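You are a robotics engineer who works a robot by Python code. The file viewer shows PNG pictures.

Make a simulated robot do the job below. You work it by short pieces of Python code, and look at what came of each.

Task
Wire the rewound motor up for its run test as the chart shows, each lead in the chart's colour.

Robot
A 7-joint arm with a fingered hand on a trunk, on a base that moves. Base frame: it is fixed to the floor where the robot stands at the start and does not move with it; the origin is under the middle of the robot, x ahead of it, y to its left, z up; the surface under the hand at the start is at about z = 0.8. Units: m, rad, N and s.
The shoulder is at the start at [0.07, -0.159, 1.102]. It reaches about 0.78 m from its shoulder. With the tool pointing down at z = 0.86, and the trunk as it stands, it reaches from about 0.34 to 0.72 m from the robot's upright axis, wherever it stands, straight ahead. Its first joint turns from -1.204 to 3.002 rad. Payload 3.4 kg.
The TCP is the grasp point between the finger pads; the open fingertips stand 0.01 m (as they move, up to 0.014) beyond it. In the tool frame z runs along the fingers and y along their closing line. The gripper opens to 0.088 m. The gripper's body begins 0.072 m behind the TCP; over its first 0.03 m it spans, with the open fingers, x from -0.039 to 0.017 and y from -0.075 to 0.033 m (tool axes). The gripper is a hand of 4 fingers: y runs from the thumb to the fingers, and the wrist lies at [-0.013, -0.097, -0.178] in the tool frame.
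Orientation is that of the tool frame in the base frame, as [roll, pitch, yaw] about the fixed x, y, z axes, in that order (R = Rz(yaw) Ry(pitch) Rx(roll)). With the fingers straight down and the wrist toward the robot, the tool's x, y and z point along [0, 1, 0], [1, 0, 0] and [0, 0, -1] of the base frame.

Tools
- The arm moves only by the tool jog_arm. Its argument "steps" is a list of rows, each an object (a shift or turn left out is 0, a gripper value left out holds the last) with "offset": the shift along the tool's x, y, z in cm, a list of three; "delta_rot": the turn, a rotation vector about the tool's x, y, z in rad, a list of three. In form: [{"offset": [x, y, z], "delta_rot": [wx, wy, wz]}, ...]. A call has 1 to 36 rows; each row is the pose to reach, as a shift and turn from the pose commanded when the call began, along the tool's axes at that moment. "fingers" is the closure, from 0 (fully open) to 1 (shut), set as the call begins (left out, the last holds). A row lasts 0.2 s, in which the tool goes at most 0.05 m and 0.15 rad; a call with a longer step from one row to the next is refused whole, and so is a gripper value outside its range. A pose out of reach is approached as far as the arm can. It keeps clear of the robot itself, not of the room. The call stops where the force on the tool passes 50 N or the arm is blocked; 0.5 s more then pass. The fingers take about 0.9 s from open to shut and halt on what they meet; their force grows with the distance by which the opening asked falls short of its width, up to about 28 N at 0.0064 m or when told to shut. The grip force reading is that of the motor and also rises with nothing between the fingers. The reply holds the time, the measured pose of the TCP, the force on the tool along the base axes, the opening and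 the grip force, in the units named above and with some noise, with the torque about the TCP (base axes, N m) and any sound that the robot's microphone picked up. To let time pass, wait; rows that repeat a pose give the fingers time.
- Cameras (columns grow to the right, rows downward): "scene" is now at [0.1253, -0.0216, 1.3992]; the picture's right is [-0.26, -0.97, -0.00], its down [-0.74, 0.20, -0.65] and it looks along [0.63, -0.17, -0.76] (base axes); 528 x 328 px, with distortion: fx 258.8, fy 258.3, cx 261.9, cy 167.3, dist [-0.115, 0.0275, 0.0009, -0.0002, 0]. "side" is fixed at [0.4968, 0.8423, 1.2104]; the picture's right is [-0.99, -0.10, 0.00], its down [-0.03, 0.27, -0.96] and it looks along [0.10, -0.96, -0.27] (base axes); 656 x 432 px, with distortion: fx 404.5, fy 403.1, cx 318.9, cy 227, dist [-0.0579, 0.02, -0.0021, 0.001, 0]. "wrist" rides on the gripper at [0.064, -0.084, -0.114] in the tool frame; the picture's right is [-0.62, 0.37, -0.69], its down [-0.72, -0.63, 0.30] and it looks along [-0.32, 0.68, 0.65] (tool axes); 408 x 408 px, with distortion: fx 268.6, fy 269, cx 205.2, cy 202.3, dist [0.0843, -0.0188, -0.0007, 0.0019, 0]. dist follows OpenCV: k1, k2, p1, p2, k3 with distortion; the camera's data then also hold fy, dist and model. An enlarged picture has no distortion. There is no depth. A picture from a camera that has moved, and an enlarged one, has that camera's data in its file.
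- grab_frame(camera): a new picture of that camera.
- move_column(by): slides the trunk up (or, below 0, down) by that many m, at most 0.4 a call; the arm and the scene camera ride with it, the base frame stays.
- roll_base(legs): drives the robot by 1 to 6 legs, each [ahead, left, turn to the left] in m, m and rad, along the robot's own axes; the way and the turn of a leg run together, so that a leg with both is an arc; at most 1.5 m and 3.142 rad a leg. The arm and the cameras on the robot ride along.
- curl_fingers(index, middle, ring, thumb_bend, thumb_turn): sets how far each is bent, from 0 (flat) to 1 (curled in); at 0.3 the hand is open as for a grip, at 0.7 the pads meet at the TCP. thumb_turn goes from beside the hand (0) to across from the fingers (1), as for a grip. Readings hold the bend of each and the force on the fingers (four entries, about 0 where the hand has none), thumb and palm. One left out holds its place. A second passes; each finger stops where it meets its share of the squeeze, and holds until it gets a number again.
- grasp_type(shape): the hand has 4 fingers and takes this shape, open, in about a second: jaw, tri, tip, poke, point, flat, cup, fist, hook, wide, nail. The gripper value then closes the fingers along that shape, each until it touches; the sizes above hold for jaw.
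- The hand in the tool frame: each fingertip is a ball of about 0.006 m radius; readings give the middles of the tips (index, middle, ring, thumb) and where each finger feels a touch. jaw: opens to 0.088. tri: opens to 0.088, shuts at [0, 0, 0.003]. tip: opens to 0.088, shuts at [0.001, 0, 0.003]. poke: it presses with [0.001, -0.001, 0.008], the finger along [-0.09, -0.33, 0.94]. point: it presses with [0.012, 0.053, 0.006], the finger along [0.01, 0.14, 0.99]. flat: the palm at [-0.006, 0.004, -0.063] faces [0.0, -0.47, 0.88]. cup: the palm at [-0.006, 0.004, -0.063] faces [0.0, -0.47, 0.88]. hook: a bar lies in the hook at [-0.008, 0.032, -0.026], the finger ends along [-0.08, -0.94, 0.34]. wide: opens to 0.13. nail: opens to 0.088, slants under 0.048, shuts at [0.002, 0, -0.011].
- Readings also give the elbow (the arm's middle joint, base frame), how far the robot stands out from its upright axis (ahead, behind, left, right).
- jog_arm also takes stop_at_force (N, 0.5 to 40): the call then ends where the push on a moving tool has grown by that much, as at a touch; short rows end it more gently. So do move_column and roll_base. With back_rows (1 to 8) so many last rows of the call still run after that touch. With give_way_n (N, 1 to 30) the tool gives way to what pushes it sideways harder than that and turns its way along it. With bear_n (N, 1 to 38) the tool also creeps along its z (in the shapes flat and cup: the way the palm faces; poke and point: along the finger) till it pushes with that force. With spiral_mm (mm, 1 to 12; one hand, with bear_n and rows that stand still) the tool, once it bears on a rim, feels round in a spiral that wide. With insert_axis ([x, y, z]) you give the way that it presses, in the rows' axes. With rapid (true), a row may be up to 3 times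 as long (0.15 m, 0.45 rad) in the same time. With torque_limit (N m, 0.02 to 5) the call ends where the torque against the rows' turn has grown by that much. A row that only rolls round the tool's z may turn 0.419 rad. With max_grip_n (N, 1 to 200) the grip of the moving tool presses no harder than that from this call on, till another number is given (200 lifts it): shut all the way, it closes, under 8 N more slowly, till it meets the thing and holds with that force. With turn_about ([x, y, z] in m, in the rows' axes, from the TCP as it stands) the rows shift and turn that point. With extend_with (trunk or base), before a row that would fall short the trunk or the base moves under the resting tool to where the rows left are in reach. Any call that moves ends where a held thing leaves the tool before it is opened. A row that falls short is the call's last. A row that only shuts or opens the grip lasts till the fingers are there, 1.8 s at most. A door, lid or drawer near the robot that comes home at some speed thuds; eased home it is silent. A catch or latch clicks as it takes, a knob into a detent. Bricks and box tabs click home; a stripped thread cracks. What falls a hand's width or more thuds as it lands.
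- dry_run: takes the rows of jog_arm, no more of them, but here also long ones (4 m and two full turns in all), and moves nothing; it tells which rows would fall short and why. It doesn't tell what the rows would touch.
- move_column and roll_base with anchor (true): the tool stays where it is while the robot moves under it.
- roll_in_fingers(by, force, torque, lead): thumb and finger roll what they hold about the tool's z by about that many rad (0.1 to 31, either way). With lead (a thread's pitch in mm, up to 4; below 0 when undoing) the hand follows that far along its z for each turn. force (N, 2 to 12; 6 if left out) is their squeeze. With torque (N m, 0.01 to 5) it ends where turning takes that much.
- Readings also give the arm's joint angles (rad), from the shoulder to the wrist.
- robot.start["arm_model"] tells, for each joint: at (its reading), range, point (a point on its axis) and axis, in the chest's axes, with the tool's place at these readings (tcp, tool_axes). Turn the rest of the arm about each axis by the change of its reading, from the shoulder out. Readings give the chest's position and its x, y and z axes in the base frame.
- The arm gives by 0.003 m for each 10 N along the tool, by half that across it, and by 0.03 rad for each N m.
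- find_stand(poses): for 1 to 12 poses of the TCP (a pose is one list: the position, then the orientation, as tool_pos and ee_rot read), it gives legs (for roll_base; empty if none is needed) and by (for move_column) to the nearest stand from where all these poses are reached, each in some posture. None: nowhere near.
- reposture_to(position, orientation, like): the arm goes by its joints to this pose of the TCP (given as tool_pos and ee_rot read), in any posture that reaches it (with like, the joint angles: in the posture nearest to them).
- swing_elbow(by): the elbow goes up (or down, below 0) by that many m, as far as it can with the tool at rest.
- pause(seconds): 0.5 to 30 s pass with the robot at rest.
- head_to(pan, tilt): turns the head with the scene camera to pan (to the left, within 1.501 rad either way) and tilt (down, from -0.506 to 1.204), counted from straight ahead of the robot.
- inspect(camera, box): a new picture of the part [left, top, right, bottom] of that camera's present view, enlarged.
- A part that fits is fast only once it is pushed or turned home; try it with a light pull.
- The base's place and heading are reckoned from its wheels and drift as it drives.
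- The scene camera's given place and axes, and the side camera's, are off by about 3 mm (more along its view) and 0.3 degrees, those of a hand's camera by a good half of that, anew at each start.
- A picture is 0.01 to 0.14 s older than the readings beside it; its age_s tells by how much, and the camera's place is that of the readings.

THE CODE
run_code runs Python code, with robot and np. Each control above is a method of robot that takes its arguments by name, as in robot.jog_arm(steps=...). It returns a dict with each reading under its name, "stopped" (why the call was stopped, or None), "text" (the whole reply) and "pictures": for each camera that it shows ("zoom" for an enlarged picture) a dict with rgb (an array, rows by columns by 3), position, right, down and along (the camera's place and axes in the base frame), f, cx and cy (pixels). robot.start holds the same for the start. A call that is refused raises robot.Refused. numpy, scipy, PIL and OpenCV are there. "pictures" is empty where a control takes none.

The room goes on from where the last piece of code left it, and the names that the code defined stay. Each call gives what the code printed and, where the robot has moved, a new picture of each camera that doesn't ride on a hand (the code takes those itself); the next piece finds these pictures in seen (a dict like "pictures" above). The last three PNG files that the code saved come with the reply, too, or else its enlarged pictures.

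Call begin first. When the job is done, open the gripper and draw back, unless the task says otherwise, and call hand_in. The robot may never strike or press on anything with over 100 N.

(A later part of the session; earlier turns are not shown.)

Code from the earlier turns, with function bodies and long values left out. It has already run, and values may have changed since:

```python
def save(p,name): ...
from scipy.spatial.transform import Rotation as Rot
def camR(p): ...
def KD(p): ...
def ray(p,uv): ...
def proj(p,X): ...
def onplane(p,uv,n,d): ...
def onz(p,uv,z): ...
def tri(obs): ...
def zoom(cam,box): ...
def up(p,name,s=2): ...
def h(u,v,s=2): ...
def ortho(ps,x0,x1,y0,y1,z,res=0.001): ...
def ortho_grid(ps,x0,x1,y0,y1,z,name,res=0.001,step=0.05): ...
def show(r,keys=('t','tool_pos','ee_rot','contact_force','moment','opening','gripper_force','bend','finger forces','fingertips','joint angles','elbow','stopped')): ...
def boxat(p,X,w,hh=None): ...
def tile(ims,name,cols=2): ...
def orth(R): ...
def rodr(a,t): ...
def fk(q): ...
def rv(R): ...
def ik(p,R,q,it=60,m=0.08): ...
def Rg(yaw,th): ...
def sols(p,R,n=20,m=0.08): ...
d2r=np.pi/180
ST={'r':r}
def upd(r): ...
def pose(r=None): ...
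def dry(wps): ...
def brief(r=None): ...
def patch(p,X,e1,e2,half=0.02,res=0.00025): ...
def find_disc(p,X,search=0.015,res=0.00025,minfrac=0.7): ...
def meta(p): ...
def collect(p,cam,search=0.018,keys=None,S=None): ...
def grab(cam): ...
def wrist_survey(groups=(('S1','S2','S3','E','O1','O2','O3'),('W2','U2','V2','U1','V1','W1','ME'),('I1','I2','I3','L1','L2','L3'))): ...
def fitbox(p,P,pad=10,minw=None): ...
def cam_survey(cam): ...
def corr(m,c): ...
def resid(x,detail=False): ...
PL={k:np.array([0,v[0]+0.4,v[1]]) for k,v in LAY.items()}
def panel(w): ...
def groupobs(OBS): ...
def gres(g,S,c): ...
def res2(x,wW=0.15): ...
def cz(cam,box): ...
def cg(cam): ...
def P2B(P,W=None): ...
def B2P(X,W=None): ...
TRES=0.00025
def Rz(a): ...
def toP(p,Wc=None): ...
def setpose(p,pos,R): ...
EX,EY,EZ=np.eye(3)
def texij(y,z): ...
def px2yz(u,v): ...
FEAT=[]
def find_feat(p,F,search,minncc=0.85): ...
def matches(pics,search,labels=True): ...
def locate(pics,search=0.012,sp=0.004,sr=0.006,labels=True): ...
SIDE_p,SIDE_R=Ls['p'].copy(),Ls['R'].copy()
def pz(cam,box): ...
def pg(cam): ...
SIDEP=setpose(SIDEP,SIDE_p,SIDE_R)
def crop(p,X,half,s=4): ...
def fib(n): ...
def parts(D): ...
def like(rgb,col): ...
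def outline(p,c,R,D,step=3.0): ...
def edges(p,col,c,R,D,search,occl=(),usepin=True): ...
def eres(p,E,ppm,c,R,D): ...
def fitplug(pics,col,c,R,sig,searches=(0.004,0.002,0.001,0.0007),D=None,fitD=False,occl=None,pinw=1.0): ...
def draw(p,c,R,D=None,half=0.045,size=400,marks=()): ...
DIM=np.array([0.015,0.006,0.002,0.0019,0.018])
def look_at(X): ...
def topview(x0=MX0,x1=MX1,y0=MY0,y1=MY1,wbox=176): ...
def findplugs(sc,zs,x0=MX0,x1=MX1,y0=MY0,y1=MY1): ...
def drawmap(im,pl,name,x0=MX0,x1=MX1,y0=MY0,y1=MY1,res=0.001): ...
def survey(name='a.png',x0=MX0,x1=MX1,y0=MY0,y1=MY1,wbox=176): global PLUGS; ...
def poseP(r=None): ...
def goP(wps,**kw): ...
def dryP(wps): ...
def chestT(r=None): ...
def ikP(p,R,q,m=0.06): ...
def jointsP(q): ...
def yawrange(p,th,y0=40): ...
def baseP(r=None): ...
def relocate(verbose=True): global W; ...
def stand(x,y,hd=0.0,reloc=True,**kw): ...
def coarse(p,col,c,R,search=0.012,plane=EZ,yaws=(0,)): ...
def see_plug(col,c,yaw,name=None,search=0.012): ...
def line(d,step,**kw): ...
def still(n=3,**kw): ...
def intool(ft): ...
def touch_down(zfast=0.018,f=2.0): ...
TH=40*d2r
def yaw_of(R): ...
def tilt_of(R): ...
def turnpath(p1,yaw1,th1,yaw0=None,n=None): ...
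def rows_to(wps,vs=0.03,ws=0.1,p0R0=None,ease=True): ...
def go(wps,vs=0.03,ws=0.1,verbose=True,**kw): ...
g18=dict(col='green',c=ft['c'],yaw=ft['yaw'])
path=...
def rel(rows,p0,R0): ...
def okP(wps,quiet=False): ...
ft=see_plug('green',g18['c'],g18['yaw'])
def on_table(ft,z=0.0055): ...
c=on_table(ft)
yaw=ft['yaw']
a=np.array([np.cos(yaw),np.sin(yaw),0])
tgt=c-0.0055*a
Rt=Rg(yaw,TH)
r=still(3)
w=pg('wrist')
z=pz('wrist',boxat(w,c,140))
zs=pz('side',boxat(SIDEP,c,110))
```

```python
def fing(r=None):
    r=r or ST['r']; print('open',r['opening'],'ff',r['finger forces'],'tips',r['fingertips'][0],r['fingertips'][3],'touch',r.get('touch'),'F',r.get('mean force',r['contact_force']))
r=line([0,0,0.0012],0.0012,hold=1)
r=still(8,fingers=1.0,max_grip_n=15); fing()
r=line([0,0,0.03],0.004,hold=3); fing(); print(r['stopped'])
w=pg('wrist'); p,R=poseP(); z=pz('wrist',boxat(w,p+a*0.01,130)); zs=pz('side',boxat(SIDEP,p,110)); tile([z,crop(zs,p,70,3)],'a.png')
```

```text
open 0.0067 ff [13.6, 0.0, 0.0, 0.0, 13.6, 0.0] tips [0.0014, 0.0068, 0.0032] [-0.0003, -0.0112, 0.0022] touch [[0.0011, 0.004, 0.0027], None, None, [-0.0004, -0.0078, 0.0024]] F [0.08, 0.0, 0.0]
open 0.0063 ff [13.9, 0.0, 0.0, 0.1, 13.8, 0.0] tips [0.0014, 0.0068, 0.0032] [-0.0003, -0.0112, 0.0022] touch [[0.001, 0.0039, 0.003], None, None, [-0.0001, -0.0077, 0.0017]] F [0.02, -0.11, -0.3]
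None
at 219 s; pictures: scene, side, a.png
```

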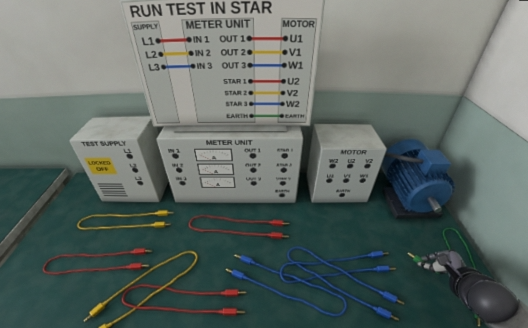

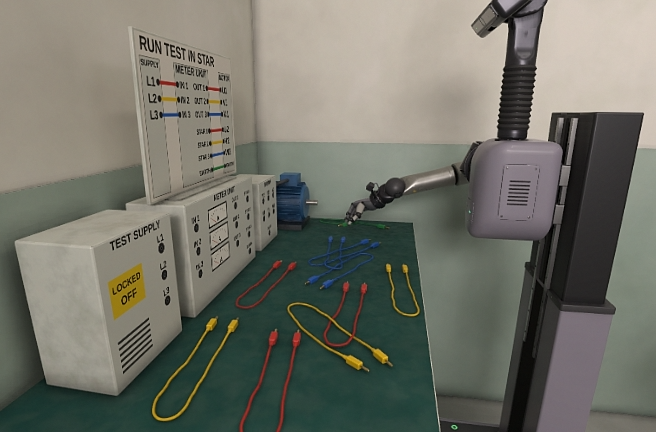

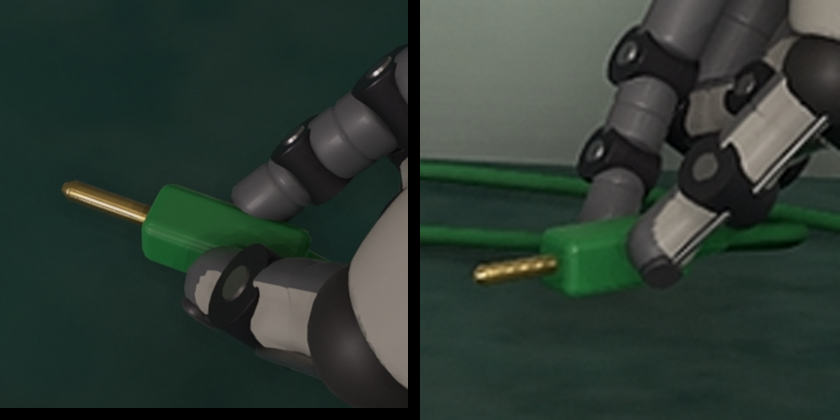

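```python
RLV=Rg(0,TH).T   # level frame (x along pin, y left, z up) in tool axes
HELD={}
def held_init(col):
    HELD.clear(); HELD.update(col=col,c=RLV@np.array([0.0055,0.002,-0.0056]),R=RLV.copy(),fresh=True)
def wrist_true(target,c_guess=None,search=0.012):
    """wrist pictures with the camera's pose found from the panel; also the true tool pose"""
    w=pg('wrist'); pr,Rr=poseP()
    cand=np.array([F['X'] for F in FEAT]+list(PL.values())); d=np.linalg.norm(cand-w['position'],axis=1); dep=(cand-w['position'])@w['along']
    uv=proj(w,cand); m=(dep>0.04)&(uv>8).all(1)&(uv<400).all(1)&(d<0.33)
    uv=uv[m]; lo=np.maximum(uv.min(0)-22,0); hi=np.minimum(uv.max(0)+22,408); zs=[]
    s=min(max(110,(hi-lo).min()),230); nx=int(np.ceil((hi[0]-lo[0]-20)/(s-20))); ny=int(np.ceil((hi[1]-lo[1]-20)/(s-20)))
    for l in (np.linspace(lo[0],hi[0]-s,nx) if nx>1 else [(lo[0]+hi[0]-s)/2]):
        for t in (np.linspace(lo[1],hi[1]-s,ny) if ny>1 else [(lo[1]+hi[1]-s)/2]):
            l=np.clip(l,0,408-s); t=np.clip(t,0,408-s)
            if ((uv[:,0]>l+8)&(uv[:,0]<l+s-8)&(uv[:,1]>t+8)&(uv[:,1]<t+s-8)).any(): zs.append(pz('wrist',[l,t,l+s,t+s]))
    L=locate(zs,search=search)
    dR=L['R'].T@camR(w); Rt=dR@Rr; pt=L['p']+dR@(pr-w['position'])
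    return w,L,pt,Rt
def measure(k,side=True,verbose=True,name='a.png'):
    upd(robot.pause(seconds=0.5))
    w,L,pt,Rt=wrist_true(k); col=HELD['col']; c=pt+Rt@HELD['c']; R=Rt@HELD['R']
    wt=setpose(w,L['p'],L['R']); z=setpose(pz('wrist',boxat(wt,c+R[:,0]*0.016,128)),L['p'],L['R']); pics=[z]
    if side: pics.append(pz('side',boxat(SIDEP,c,110)))
    def occ(p):
        out=[]
        for X,r_ in (([0,-0.012,0.003],0.0075),([0,-0.017,-0.006],0.0075),([0,-0.022,-0.014],0.009),([0,-0.025,-0.028],0.008),([0.001,0.008,0.001],0.006)):
            X=pt+Rt@np.array(X); out.append((proj(p,X)[0],r_*p['f']/((X-p['position'])@p['along'])))
        return out
    if HELD['fresh']:
        vr=c-z['position']; vr/=np.linalg.norm(vr)
        _,c,R=coarse(z,col,c,R,0.007,plane=R[:,1]*0.6-R[:,2]*0+R[:,2]*0.8 if False else vr,yaws=(-0.2,-0.1,0,0.1,0.2))
        f0=fitplug([z],col,c,R,[.003]*3+[.05,.1,.1],searches=(0.003,0.0015),occl=[occ(z)],pinw=1.5); c,R=f0['c'],f0['R']
    sig=[.003,.003,.003,.08,.12,.12] if side else [.001,.0004,.0004,.02,.03,.02]
    ft=fitplug(pics,col,c,R,sig,searches=((0.003,0.002,0.001,0.0007) if HELD['fresh'] else (0.002,0.001,0.0007)),occl=[occ(p) for p in pics],pinw=1.5)
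    old=HELD['c']+HELD['R'][:,0]*0.033
    HELD.update(c=Rt.T@(ft['c']-pt),R=Rt.T@ft['R'],fresh=False); a=ft['R'][:,0]; tip=ft['c']+a*0.033
    M=dict(tip=tip,a=a,pt=pt,Rt=Rt,L=L,ft=ft,pics=pics,w=wt,c=ft['c'])
    if verbose:
        sd=np.sqrt(np.diag(L['cov']))[:3]*1e3 if L['cov'] is not None else None
        print('loc n',len(set(L['names'])),'rms %.2f'%L['rms'],'sd',np.round(sd,2),'arm err',np.round((pt-poseP()[0])*1e3,1),'| fit',ft['n'],ft['med'],'| in hand',np.round(RLV.T@HELD['c']*1e3,1),np.round(Rot.from_matrix(RLV.T@HELD['R']).as_euler('xyz')/d2r,1))
        print('   tip-socket mm',np.round((tip-PL[k])*1e3,2),'yaw %.1f pitch(up) %.1f'%(np.arctan2(a[1],a[0])/d2r,np.arcsin(a[2])/d2r))
    if name: tile([draw(p,ft['c'],ft['R'],half=0.05,size=400,marks=[PL[k]]) for p in pics]+[w['rgb']],name,3)
    return M
held_init('green')
path=turnpath([-0.14,-0.26,0.06],10*d2r,TH)+[([-0.075,-0.21,0.045],Rg(0,TH))]
if okP(path+[([-0.02,-0.21,0.04],Rg(0,TH))]):
    goP(path,vs=0.02,stop_at_force=8); brief(); fing()
    M=measure('ME')
```

```text
t 229.0 p [0.7057, -0.3897, 0.8425] rpy [-3.133, -0.695, -0.096] F [0.6, 0.2, 0.1] open 0.0066 q [1.798, 0.688, 0.89, 1.627, 0.808, 1.337, -0.119] elb [0.3824, -0.4348, 1.1198] chest [0.1153, -0.0906, 1.0849] stop None
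open 0.0066 ff [14.9, 0.0, 0.0, 0.1, 14.8, 0.1] tips [0.0014, 0.0068, 0.0032] [-0.0005, -0.0108, 0.0026] touch [[0.0011, 0.0038, 0.0028], None, None, [0.0001, -0.0081, 0.0018]] F [0.6, 0.2, 0.1]
loc n 4 rms 0.01 sd [0.45 0.37 0.33] arm err [1.4 0.2 0.2] | fit [(31, 49), (12, 11)] [0.076, 0.21] | in hand [ 3.4 -0.6 -6.2] [-2.4  0.4  4.5]
   tip-socket mm [-36.46   4.39   3.1 ] yaw 4.3 pitch(up) -0.6
at 230 s; pictures: scene, side, a.png
```

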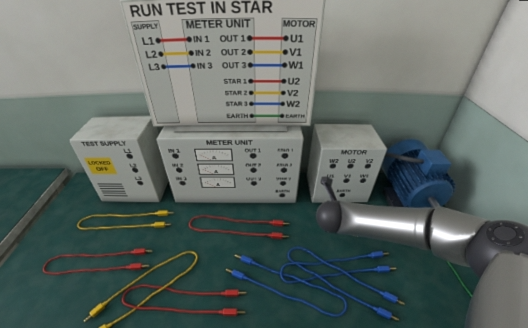

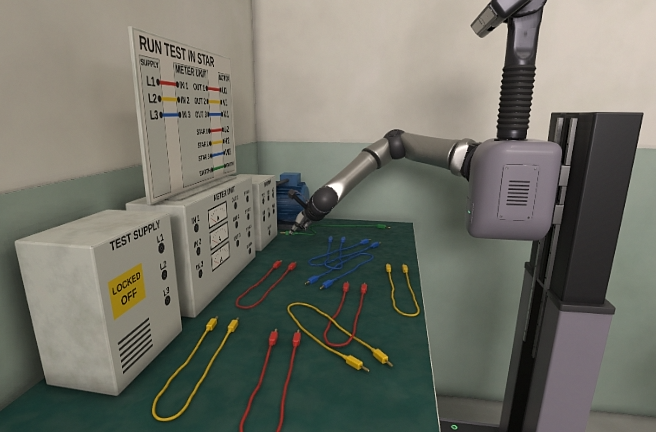

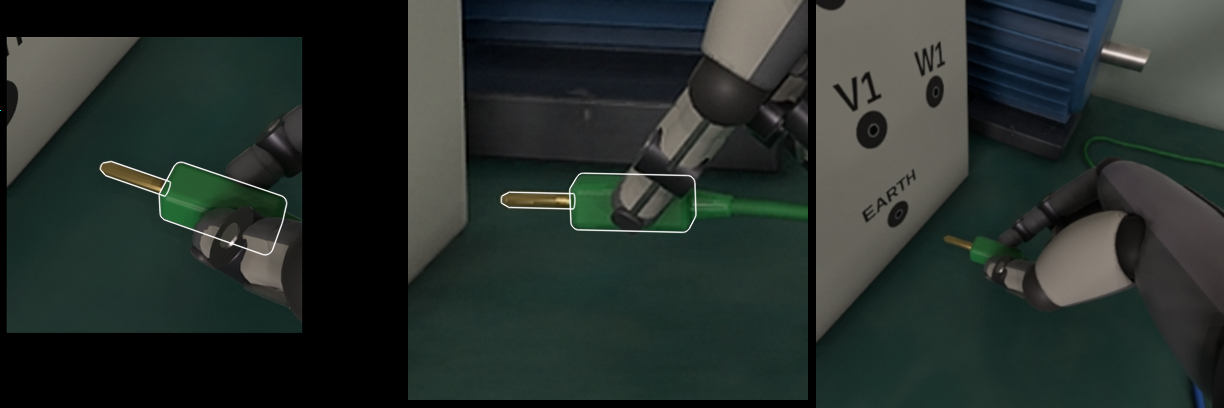

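```python
def wrist_true(target,search=0.012,nmax=5):
    w=pg('wrist'); pr,Rr=poseP(); zs=[]; cand=[]
    groups=[np.array([PL[k]+[0,a,b] for a in(-0.026,0.026) for b in(-0.012,0.029)]) for k in PL]
    groups+=[np.array([F['X']+[0,a*F['nj']*TRES,b*F['ni']*TRES] for a in(-1,1) for b in(-1,1)]) for F in FEAT if F['name'][0] in 'tac' or F['name'] in('lk','of')]
    for P in groups:
        if (((P-w['position'])@w['along'])<0.035).any(): continue
        uv=proj(w,P); cu=uv.mean(0); d=np.linalg.norm(P.mean(0)-w['position'])
        if d>0.36 or cu.min()<6 or cu.max()>402: continue
        cand.append((np.linalg.norm(P.mean(0)-PL[target]),np.clip(uv.min(0)-7,0,408),np.clip(uv.max(0)+7,0,408)))
    cand.sort(key=lambda c:c[0]); boxes=[]
    for _,lo,hi in cand:
        for b in boxes:
            l2,h2=np.minimum(b[0],lo),np.maximum(b[1],hi)
            if (h2-l2).max()<=max(190,(b[1]-b[0]).max()): b[0],b[1]=l2,h2; break
        else:
            if len(boxes)<nmax: boxes.append([lo,hi])
    for lo,hi in boxes:
        s=min(408,max(68,(hi-lo).max())); l=np.clip((lo+hi-s)/2,0,408-s); zs.append(pz('wrist',[l[0],l[1],l[0]+s,l[1]+s]))
    L=locate(zs,search=search)
    dR=L['R'].T@camR(w); Rt=dR@Rr; pt=L['p']+dR@(pr-w['position'])
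    return w,L,pt,Rt
def correct(M,k,gap,turn=True,lat=(0,0),step=0.004,**kw):
    """move so that the pin's tip comes to gap before socket k, the pin square to the panel"""
    a=M['a']; w=np.cross(a,EX); dR=Rot.from_rotvec(w/max(np.linalg.norm(w),1e-9)*np.arcsin(min(1,np.linalg.norm(w)))).as_matrix() if turn else np.eye(3)
    goal=PL[k]+[-gap,lat[0],lat[1]]; pn=goal+dR@(M['pt']-M['tip']); d=M['Rt'].T@(pn-M['pt']); wv=rv(M['Rt'].T@dR@M['Rt'])
    n=max(2,int(np.ceil(max(np.linalg.norm(d)/step,np.linalg.norm(wv)/0.03))))
    rows=[{'offset':[float(x) for x in 100*d*(i+1)/n],'delta_rot':[float(x) for x in wv*(i+1)/n]} for i in range(n)]
    r=upd(robot.jog_arm(steps=rows,**kw))
    if r['stopped']: print('STOPPED',r['stopped'])
    return r
correct(M,'ME',0.015); M=measure('ME',name=None); print(M['L']['names'])
correct(M,'ME',0.006,turn=False); M=measure('ME',name=None)
correct(M,'ME',0.005,turn=False); M=measure('ME')
```

```text
loc n 6 rms 0.02 sd [0.29 0.22 0.2 ] arm err [ 2.2 -1.  -0.5] | fit [(33, 58), (13, 12)] [0.064, 0.29] | in hand [ 3.5  0.9 -6. ] [-6.1  0.   3. ]
   tip-socket mm [-15.35  -2.05  -0.6 ] yaw -1.1 pitch(up) -0.1
['ME', 'lME', 'V1', 'W1', 'lV1', 'lW1']
loc n 6 rms 0.02 sd [0.28 0.21 0.19] arm err [ 1.5 -0.6  0. ] | fit [(31, 57), (15, 15)] [0.045, 0.214] | in hand [ 3.3  0.1 -6.7] [-5.5  0.4  1.1]
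   tip-socket mm [-5.15 -1.03  0.86] yaw -2.9 pitch(up) -0.3
loc n 6 rms 0.02 sd [0.28 0.21 0.19] arm err [ 1.6 -0.8  0.2] | fit [(31, 57), (15, 15)] [0.067, 0.224] | in hand [ 2.7  0.6 -6.2] [-5.4  1.   1.6]
   tip-socket mm [-5.49  0.2   0.23] yaw -2.4 pitch(up) -0.9
at 235 s; pictures: scene, side, a.png
```

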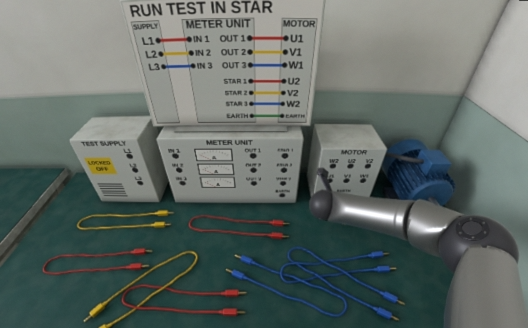

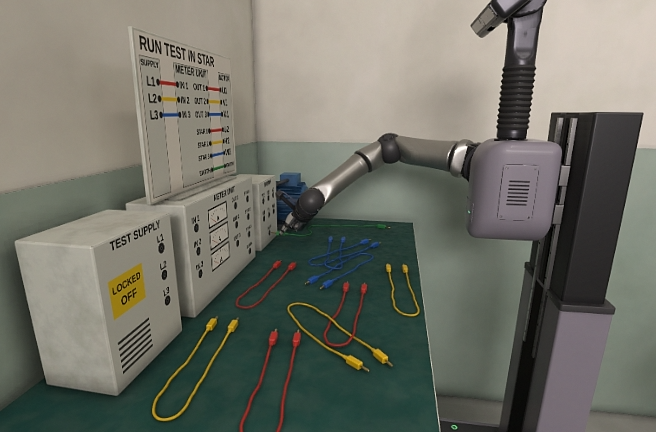

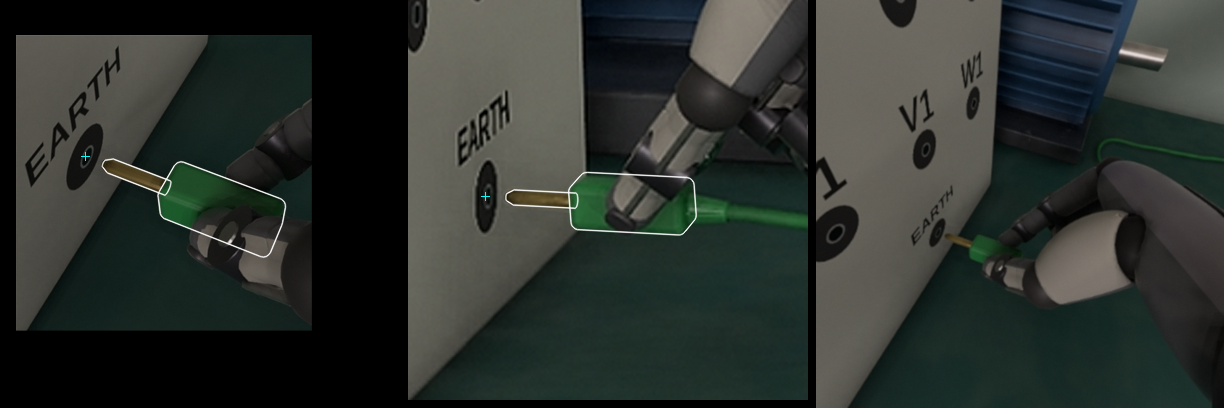

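```python
p0=poseP()[0]
r=line([0.010,0,0],0.0006,stop_at_force=3); print(r['stopped'],np.round((poseP()[0]-p0)*1e3,1)); r=still(3); fing()
M=measure('ME')
```

```text
stopped in row 16: the force on the tool changed by as much as was asked; the commanded pose now lies on the row's line, as far along as the tool got [ 5.3  0.7 -0.4]
open 0.0065 ff [14.1, 0.1, 0.0, 0.0, 14.2, 0.1] tips [0.0008, 0.0064, 0.0041] [-0.0004, -0.0108, 0.0022] touch [[0.001, 0.0047, 0.003], None, None, [0.0005, -0.0074, 0.0016]] F [-2.7, -0.08, 0.19]
loc n 6 rms 0.02 sd [0.27 0.2  0.19] arm err [ 1.9 -0.7 -1.2] | fit [(31, 57), (14, 12)] [0.065, 0.188] | in hand [ 2.7  0.6 -6. ] [-6.4  1.6  6.4]
   tip-socket mm [-0.3   3.72 -1.5 ] yaw 2.3 pitch(up) -1.5
at 239 s; pictures: scene, side, a.png
```

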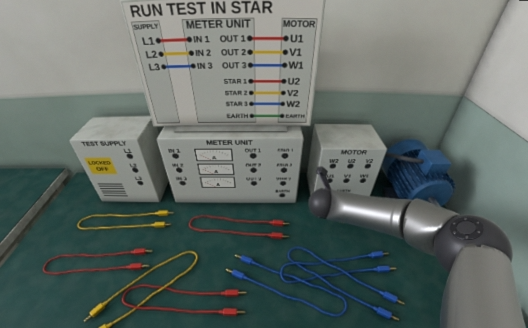

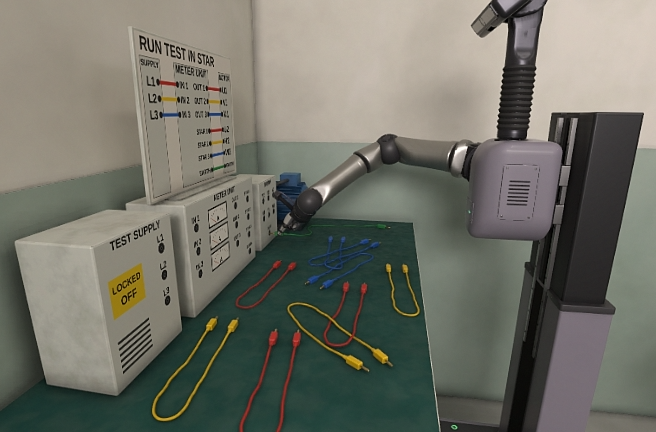

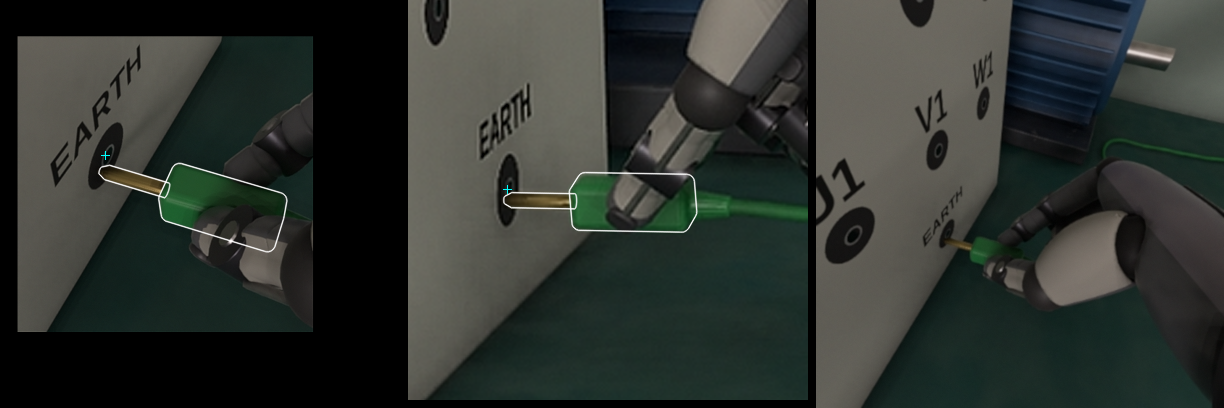

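```python
def tips(r=None):
    r=r or ST['r']; f=np.array(r['fingertips']); return np.round(np.r_[RLV.T@f[0],RLV.T@f[3]]*1e3,1)
line([-0.006,0,0],0.002); M=measure('ME',name=None); print(tips())
correct(M,'ME',0.007,turn=True); M=measure('ME',name=None); print(tips(),np.round(poseP()[0]*1e3,1))
for g in (0.006,0.005,0.004,0.003):
    correct(M,'ME',g,turn=False); M=measure('ME',name=None); print(tips(),np.round(poseP()[0]*1e3,1))
M=measure('ME')
```

```text
loc n 6 rms 0.02 sd [0.27 0.21 0.19] arm err [ 1.4 -0.4  1.3] | fit [(34, 57), (12, 18)] [0.047, 0.256] | in hand [ 5.4  0.5 -5.9] [-5.1  0.  -0.4]
   tip-socket mm [-2.75  0.32 -0.15] yaw -4.5 pitch(up) 0.0
[ 2.6 -7.4 -1.6  2.3 11.5 -0.3]
loc n 6 rms 0.02 sd [0.29 0.22 0.2 ] arm err [ 2.1 -1.3  0.1] | fit [(35, 57), (15, 13)] [0.062, 0.238] | in hand [ 3.7  2.7 -5.1] [-5.8  0.5  0.6]
   tip-socket mm [-7.17  1.46  0.55] yaw 0.6 pitch(up) -0.3
[ 2.6 -7.4 -1.6  2.3 11.5 -0.3] [ -46.  -210.4   40.7]
loc n 6 rms 0.02 sd [0.29 0.21 0.19] arm err [ 2.3 -0.4 -0.7] | fit [(32, 58), (15, 9)] [0.049, 0.26] | in hand [ 3.4  0.6 -5.5] [-5.3 -0.   1. ]
   tip-socket mm [-6.6  -1.2  -0.79] yaw 1.0 pitch(up) 0.4
[ 2.6 -7.4 -1.6  2.3 11.5 -0.3] [ -45.3 -212.    40.2]
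loc n 6 rms 0.02 sd [0.29 0.21 0.19] arm err [ 2.2  0.  -1.3] | fit [(29, 57), (12, 10)] [0.062, 0.278] | in hand [ 2.  -0.  -4.5] [-6.5  0.2  1.7]
   tip-socket mm [-5.33  0.39  0.2 ] yaw 1.8 pitch(up) 0.1
[ 2.6 -7.4 -1.6  2.6 13.  -1.4] [ -42.5 -210.7   40.9]
loc n 6 rms 0.02 sd [0.28 0.21 0.19] arm err [ 1.4 -0.6 -1.5] | fit [(33, 55), (13, 12)] [0.053, 0.279] | in hand [ 4.2  0.4 -4.3] [-6.8  0.3  1.6]
   tip-socket mm [-4.5  -0.52 -0.14] yaw 1.6 pitch(up) -0.0
[ 2.6 -7.4 -1.6  2.6 13.  -1.4] [ -43.1 -211.3   40.7]
loc n 6 rms 0.02 sd [0.28 0.21 0.19] arm err [ 1.8 -1.9 -0.7] | fit [(35, 57), (14, 14)] [0.046, 0.263] | in hand [ 3.9  3.3 -4.2] [-7.1  1.   1.3]
   tip-socket mm [-2.25  0.43 -0.5 ] yaw 1.3 pitch(up) -0.7
[ 2.6 -7.4 -1.6  2.6 13.  -1.4] [ -40.9 -211.7   39.8]
loc n 6 rms 0.02 sd [0.28 0.21 0.19] arm err [ 1.7 -1.9 -0.8] | fit [(31, 56), (11, 10)] [0.051, 0.363] | in hand [ 4.1  3.2 -4.2] [-7.3  1.2  1.3]
   tip-socket mm [-2.08  0.32 -0.58] yaw 1.3 pitch(up) -0.9
at 247 s; pictures: scene, side, a.png
```

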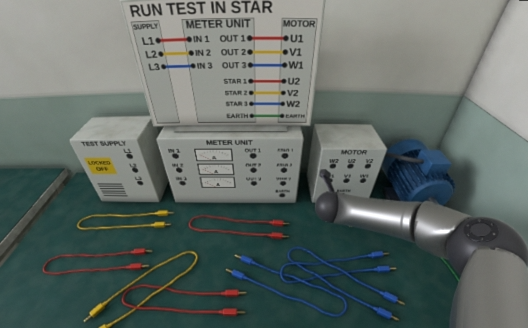

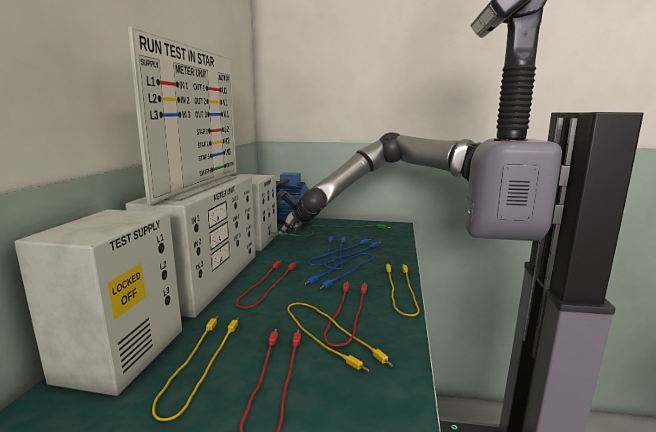

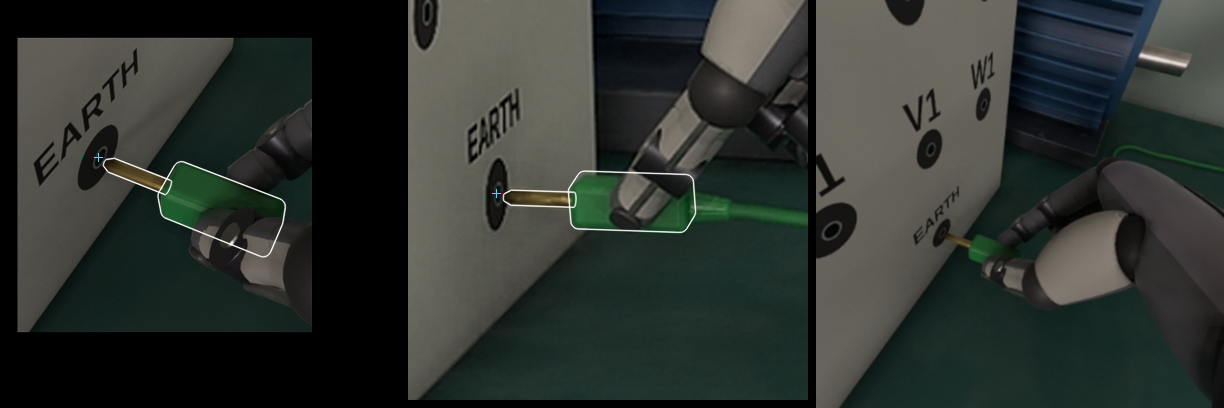

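```python
def inhand():
    w=pg('wrist'); p,R=poseP(); c=p+R@HELD['c']; Rp=R@HELD['R']
    z=pz('wrist',boxat(w,c+Rp[:,0]*0.016,128))
    ft=fitplug([z],HELD['col'],c,Rp,[.002,.002,.0003,.03,.02,.08],searches=(0.003,0.0015,0.0008),pinw=1.5)
    ci=RLV.T@R.T@(ft['c']-p); ti=RLV.T@R.T@(ft['c']+0.033*ft['R'][:,0]-p)
    print('c',np.round(ci*1e3,1),'tip',np.round(ti*1e3,1),ft['n'],tips(),ST['r']['finger forces'],ST['r']['bend']); return z
line([-0.008,0,0],0.002); ims=[]
for i in range(3):
    upd(robot.pause(seconds=1.0)); ims.append(inhand())
print('moves')
for i in range(4):
    line([0.002*(-1)**i,0,0],0.001,hold=2); ims.append(inhand())
print('full squeeze'); still(5,fingers=1.0,max_grip_n=200); fing()
for i in range(2):
    upd(robot.pause(seconds=1.0)); ims.append(inhand())
for i in range(4):
    line([0.002*(-1)**i,0,0],0.001,hold=2); ims.append(inhand())
tile([i['rgb'][100:,60:] for i in ims[3:7]+ims[-4:]],'a.png',4)
```

```text
c [ 2.7  1.1 -4. ] tip [35.6  3.9 -4.6] [(40, 52)] [ 2.6 -7.4 -1.6  1.2 12.1 -1.4] [13.9, 0.0, 0.1, 0.1, 13.9, 0.0] [0.68, 1.0, 1.0, 0.65, 1.0]
c [ 2.8  1.  -4. ] tip [35.6  3.9 -4.6] [(40, 52)] [ 2.6 -7.4 -1.6  1.2 12.1 -1.4] [13.8, 0.0, 0.0, 0.1, 13.8, 0.0] [0.68, 1.0, 1.0, 0.65, 1.0]
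c [ 3.3  0.9 -3.9] tip [36.2  2.6 -4.3] [(39, 54)] [ 2.6 -7.4 -1.6  1.9 11.7 -1.3] [13.9, 0.0, 0.1, 0.1, 13.8, 0.0] [0.68, 1.0, 1.0, 0.64, 1.0]
moves
c [ 2.8  3.9 -4.4] tip [35.8  5.6 -4.8] [(39, 55)] [ 2.6 -7.4 -1.6  1.9 11.7 -1.3] [13.9, 0.0, 0.1, 0.0, 13.9, 0.0] [0.68, 1.0, 1.0, 0.64, 1.0]
c [ 2.6  3.  -4.2] tip [35.5  4.6 -4.6] [(40, 55)] [ 2.6 -7.4 -1.6  1.9 11.7 -1.3] [14.0, 0.1, 0.0, 0.1, 13.9, 0.1] [0.68, 1.0, 1.0, 0.64, 1.0]
c [ 2.1  2.8 -4.3] tip [35.   4.3 -4.9] [(39, 54)] [ 2.6 -7.4 -1.6  1.9 11.7 -1.3] [13.8, 0.0, 0.0, 0.0, 13.9, 0.0] [0.68, 1.0, 1.0, 0.64, 1.0]
c [ 1.2  3.1 -4.3] tip [34.1  4.6 -4.9] [(39, 54)] [ 2.6 -7.4 -1.6  1.9 11.7 -1.3] [13.9, 0.1, 0.0, 0.0, 14.0, 0.1] [0.68, 1.0, 1.0, 0.64, 1.0]
full squeeze
open 0.0046 ff [26.6, 0.1, 0.0, 0.1, 26.7, 0.0] tips [0.001, 0.0074, 0.0029] [0.001, -0.0112, 0.0017] touch [[0.001, 0.0041, 0.0034], None, None, [0.0013, -0.0069, 0.0016]] F [-0.1, -0.03, -0.44]
c [ 0.7  2.9 -4.3] tip [33.6  4.8 -5.1] [(35, 55)] [ 2.6 -7.4 -1.6  1.9 11.2 -0.7] [26.6, 0.0, 0.0, 0.0, 26.6, 0.1] [0.68, 1.0, 1.0, 0.65, 1.0]
c [ 0.8  2.9 -4.3] tip [33.7  4.8 -5.1] [(34, 53)] [ 2.6 -7.4 -1.6  1.9 11.2 -0.7] [26.7, 0.1, 0.1, 0.1, 26.6, 0.0] [0.68, 1.0, 1.0, 0.65, 1.0]
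c [ 1.9  0.7 -3.9] tip [34.8  2.8 -4.5] [(35, 53)] [ 2.6 -7.4 -1.6  1.9 11.2 -0.7] [26.6, 0.0, 0.0, 0.0, 26.6, 0.0] [0.68, 1.0, 1.0, 0.65, 1.0]
c [ 3.4  1.7 -4. ] tip [36.4  3.9 -4.4] [(36, 53)] [ 2.6 -7.4 -1.6  1.9 11.2 -0.7] [26.6, 0.0, 0.0, 0.0, 26.6, 0.0] [0.68, 1.0, 1.0, 0.65, 1.0]
c [ 3.3  2.7 -4.2] tip [36.2  4.7 -4.9] [(35, 54)] [ 2.6 -7.4 -1.6  1.9 11.2 -0.7] [26.6, 0.0, 0.0, 0.0, 26.6, 0.0] [0.68, 1.0, 1.0, 0.65, 1.0]
c [ 3.   1.8 -4.1] tip [35.9  4.1 -4.4] [(36, 53)] [ 2.6 -7.4 -1.6  1.9 11.2 -0.7] [26.6, 0.0, 0.0, 0.2, 26.6, 0.1] [0.68, 1.0, 1.0, 0.65, 1.0]
at 262 s; pictures: scene, side, a.png
```

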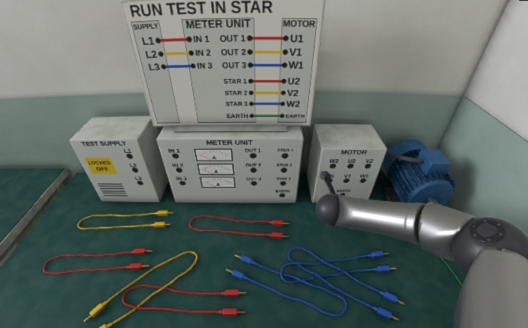

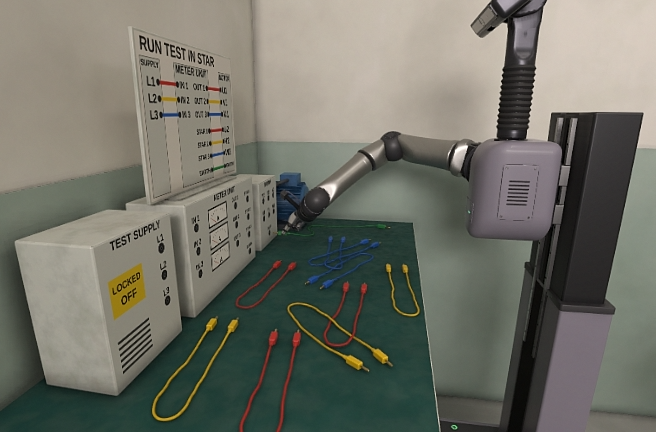

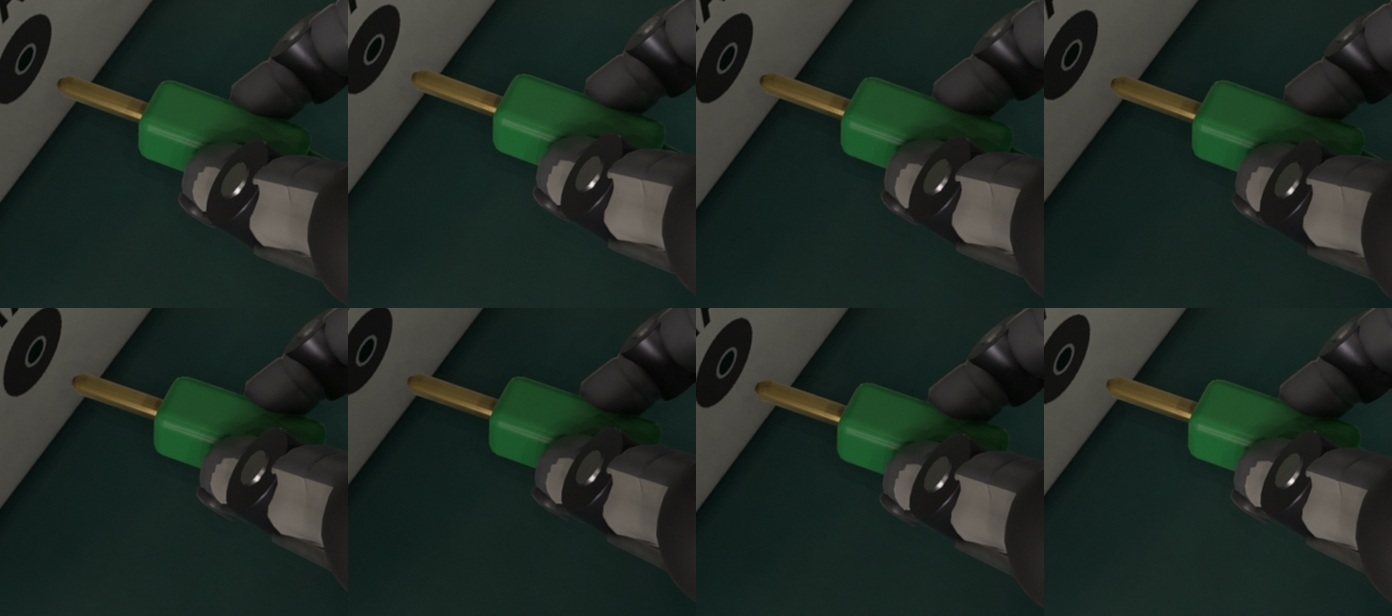

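```python
def incam():
    w=pg('wrist'); p,R=poseP(); c=p+R@HELD['c']; Rp=R@HELD['R']
    z=pz('wrist',[100,190,228,318])
    ft=fitplug([z],HELD['col'],c,Rp,[.003,.003,.003,.03,.02,.08],searches=(0.003,0.0015,0.0008),pinw=1.5)
    tip=ft['c']+0.033*ft['R'][:,0]
    w_,L,pt,Rt=wrist_true('ME')
    print('px c',np.round(proj(z,ft['c'])[0],1),'tip',np.round(proj(z,tip)[0],1),'| cam-tool',np.round(R.T@(w['position']-p)*1e3,1),'| tool',np.round(p*1e3,1),'cam',np.round(w['position']*1e3,1),'true cam',np.round(L['p']*1e3,1),np.round(L['c'][3:]*1e3,1)); return z
for i in range(8):
    line([0.002*(-1)**i,0,0],0.001,hold=2); incam()
```

```text
px c [256.  208.7] tip [ 90.8 150.3] | cam-tool [  61.6  -82.4 -115.6] | tool [ -46.4 -211.3   39.9] cam [ -74.5 -129.9  168.5] true cam [ -71.  -129.9  169.1] [-0.8 -0.3 -4.2]
px c [256.3 208.8] tip [ 90.6 150.3] | cam-tool [  64.1  -83.3 -115.7] | tool [ -48.6 -211.4   40.7] cam [ -74.9 -129.2  171. ] true cam [ -73.7 -129.6  169.8] [ 0.3  0.7 -3.9]
px c [256.4 208.8] tip [ 90.8 150.2] | cam-tool [  63.6  -83.  -113.2] | tool [ -48.  -210.4   41.5] cam [ -73.1 -128.4  169.6] true cam [ -71.6 -129.4  169.5] [-1.   0.7 -3.6]
px c [256.4 208.9] tip [ 90.6 150.1] | cam-tool [  61.7  -82.6 -116.4] | tool [ -47.5 -210.4   40.2] cam [ -76.  -128.9  169.5] true cam [ -73.3 -129.   169.1] [-2.6  2.4 -1.5]
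px c [256.9 209.3] tip [ 90.3 150.8] | cam-tool [  63.1  -82.7 -114. ] | tool [ -48.1 -210.6   40.7] cam [ -74.  -128.9  169.1] true cam [ -72.7 -128.8  168.9] [-0.2  0.5 -3.1]
px c [256.7 209.3] tip [ 90.5 150.8] | cam-tool [  62.9  -83.8 -115.1] | tool [ -49.5 -211.3   40.7] cam [ -76.4 -128.5  169.8] true cam [ -75.  -129.3  169.3] [-0.5  1.1 -3. ]
px c [256.8 209.4] tip [ 90.5 151. ] | cam-tool [  63.4  -82.8 -115.4] | tool [ -47.4 -211.    39.9] cam [ -74.1 -129.3  169.5] true cam [ -72.6 -129.   169.1] [-0.7 -0.9 -4.2]
px c [257.5 209.6] tip [ 90.5 150.8] | cam-tool [  62.   -82.1 -112.4] | tool [ -49.7 -210.8   41.1] cam [ -75.6 -129.7  167.5] true cam [ -74.9 -129.4  168.6] [-0.6  0.4 -3.3]
at 269 s; pictures: scene, side, 407_zoom.png, 409_zoom.png, 410_zoom.png
```

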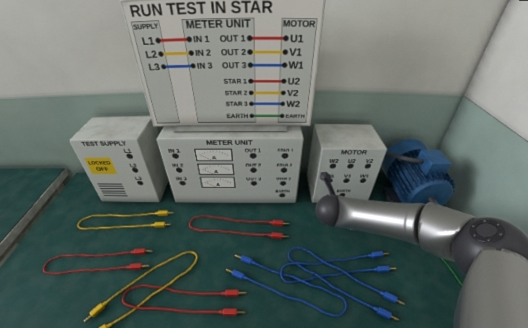

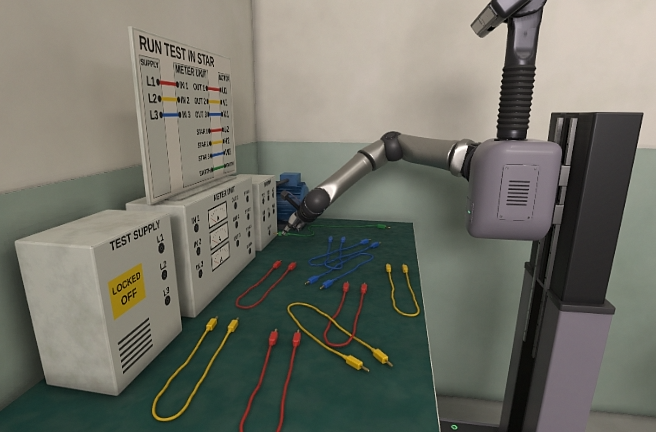

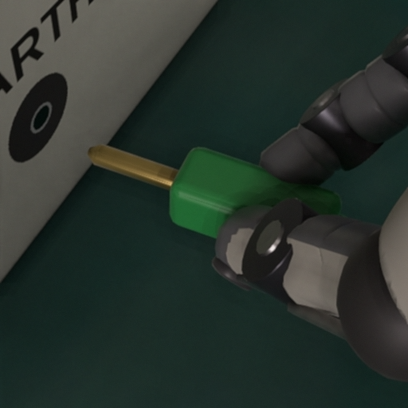

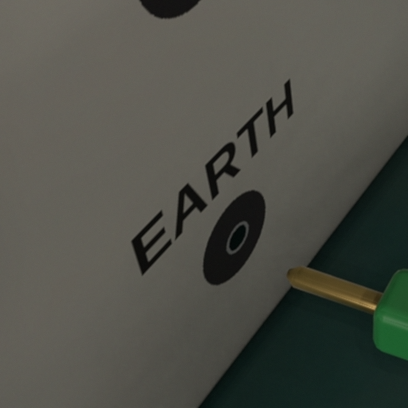

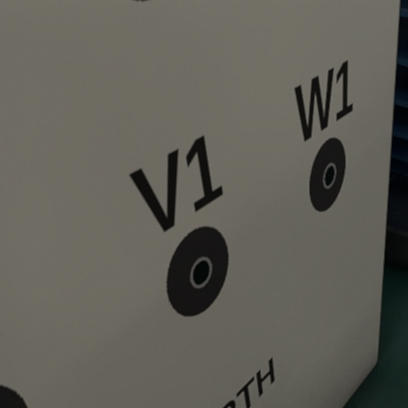

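```python
SM=[]
for i in range(10):
    line([0.001*(-1)**(i+1),0,0],0.001); w=toP(cg('wrist')); p,R=poseP(); SM.append((R.T@(w['position']-p),R.T@camR(w).T))
PTC=(np.mean([s[0] for s in SM],0)*10+np.array([62.8,-82.8,-114.8])*1e-3*8)/18; RTC=orth(np.mean([s[1] for s in SM],0)); print(PTC,RTC.T)
def fixw(z):
    p,R=poseP(); return setpose(z,p+R@PTC,(R@RTC).T)
def pz(cam,box):
    if cam=='wrist': return fixw(zoom(cam,box))
    z=toP(cz(cam,box)); return setpose(z,SIDE_p,SIDE_R) if cam=='side' else z
def pg(cam):
    if cam=='wrist': return fixw(grab(cam))
    z=toP(cg(cam)); return setpose(z,SIDE_p,SIDE_R) if cam=='side' else z
M=measure('ME',name=None)
correct(M,'ME',0.005,turn=True); M=measure('ME',name=None)
correct(M,'ME',0.003,turn=False); M=measure('ME',name=None)
correct(M,'ME',0.0015,turn=False); M=measure('ME',name=None)
tile([draw(p,M['ft']['c']+M['a']*0.02,M['ft']['R'],half=0.016,size=480,marks=[PL['ME'],M['tip']],D=DIM*1e-3) for p in M['pics']],'a.png')
```

```text
[ 0.0627 -0.083  -0.1148] [[-0.6182  0.3706 -0.6932]
 [-0.7156 -0.6303  0.3011]
 [-0.3253  0.6822  0.6548]]
loc n 6 rms 0.02 sd [0.29 0.22 0.2 ] arm err [ 1.5 -0.7 -0.5] | fit [(29, 54), (15, 11)] [0.07, 0.221] | in hand [ 3.4  1.  -5.5] [-6.8  1.4  3.5]
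   tip-socket mm [-10.95   2.02  -0.26] yaw 3.5 pitch(up) -1.1
loc n 6 rms 0.02 sd [0.28 0.21 0.19] arm err [ 0.7 -1.4 -0.2] | fit [(30, 58), (14, 9)] [0.043, 0.303] | in hand [ 3.3  0.9 -5.7] [-6.4  1.2  3.8]
   tip-socket mm [-5.85 -0.54 -0.13] yaw 0.7 pitch(up) 0.2
loc n 6 rms 0.02 sd [0.28 0.21 0.19] arm err [ 1.7 -0.7 -0.5] | fit [(30, 58), (14, 14)] [0.049, 0.252] | in hand [ 3.3  0.9 -5.7] [-6.2  1.3  3.7]
   tip-socket mm [-3.02  0.3  -0.52] yaw 0.7 pitch(up) 0.1
loc n 6 rms 0.02 sd [0.28 0.21 0.19] arm err [ 1.2  0.1 -0.2] | fit [(32, 57), (13, 11)] [0.049, 0.252] | in hand [ 3.4  0.8 -5.8] [-6.9  0.7  4.2]
   tip-socket mm [-2.09  0.47  0.54] yaw 1.1 pitch(up) 0.7
at 280 s; pictures: scene, side, a.png
```

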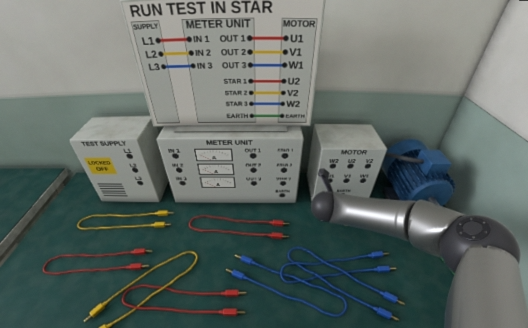

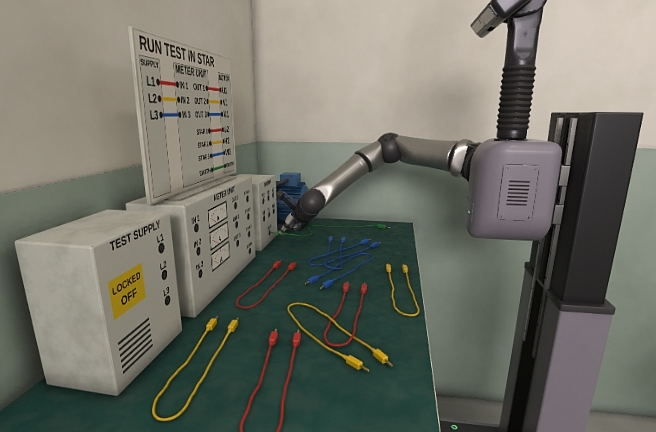

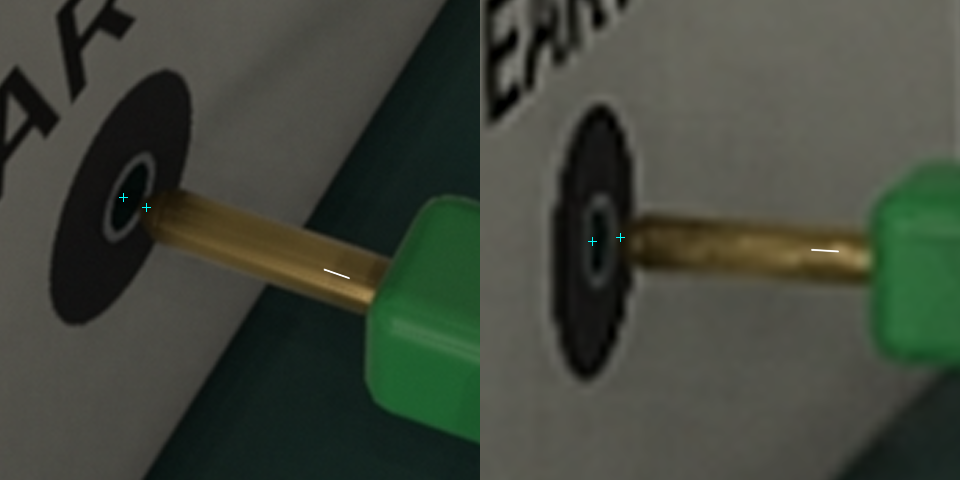

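```python
ft=M['ft']; zs=M['pics'][1]; E,ppm=ft['ES'][1]; e=eres(zs,E,ppm,ft['c'],ft['R'],DIM)
for row,ee in zip(E,e): print(int(row[0]),np.round(row[6:8],1),round(ee,2),end='; ')
im1=draw(zs,ft['c'],ft['R'],half=0.03,size=640,marks=[PL['ME']]); im0=draw(M['pics'][0],ft['c'],ft['R'],half=0.03,size=640,marks=[PL['ME']])
tile([im0,im1],'a.png')
```

```text
0 [-0.1 -1. ] 0.99; 0 [ 0.1 -1. ] 0.95; 0 [ 0.1 -1. ] 0.88; 0 [ 0.1 -1. ] 0.78; 0 [ 0.1 -1. ] 0.68; 0 [0.8 0.5] 0.44; 0 [0.3 1. ] 0.4; 0 [-0.1  1. ] 0.23; 0 [-0.1  1. ] 0.15; 0 [-0.1  1. ] 0.05; 0 [-0.1  1. ] -0.05; 0 [-0.1  1. ] -0.11; 0 [-0.1  1. ] -0.2; 0 [-0.1  1. ] 0.21; 0 [-0.1  1. ] 0.12; 0 [-0.1  1. ] 0.1; 0 [-0.1  1. ] -0.06; 0 [-0.4  0.9] 0.39; 0 [-0.8  0.6] 0.25; 0 [-1.   0.1] -0.35; 0 [-1.   0.1] -0.3; 0 [-0.8 -0.6] 0.15; 0 [-0.8 -0.6] 0.41; 0 [-0.8 -0.6] 0.67; 1 [-0.1  1. ] 0.19; 1 [-0.1  1. ] 0.08; 1 [-0.1  1. ] -0.02; 1 [-0.1  1. ] -0.12; 1 [-0.1  1. ] -0.2; 1 [-0.1  1. ] 0.17; 1 [-0.1  1. ] 0.11; 1 [-0.1  1. ] 0.04; 1 [-0.5  0.8] -0.0; 1 [-1.   0.1] 0.01; 1 [-0.4 -0.9] 0.52; 1 [-0.4 -0.9] 0.65; 1 [ 0.1 -1. ] 0.47; 1 [ 0.1 -1. ] 0.38; 1 [ 0.1 -1. ] 0.28; 1 [ 0.1 -1. ] 0.67; 1 [ 0.1 -1. ] 0.59; 1 [ 0.1 -1. ] 0.5; 1 [ 0.1 -1. ] 0.43;
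at 280 s; pictures: a.png
```

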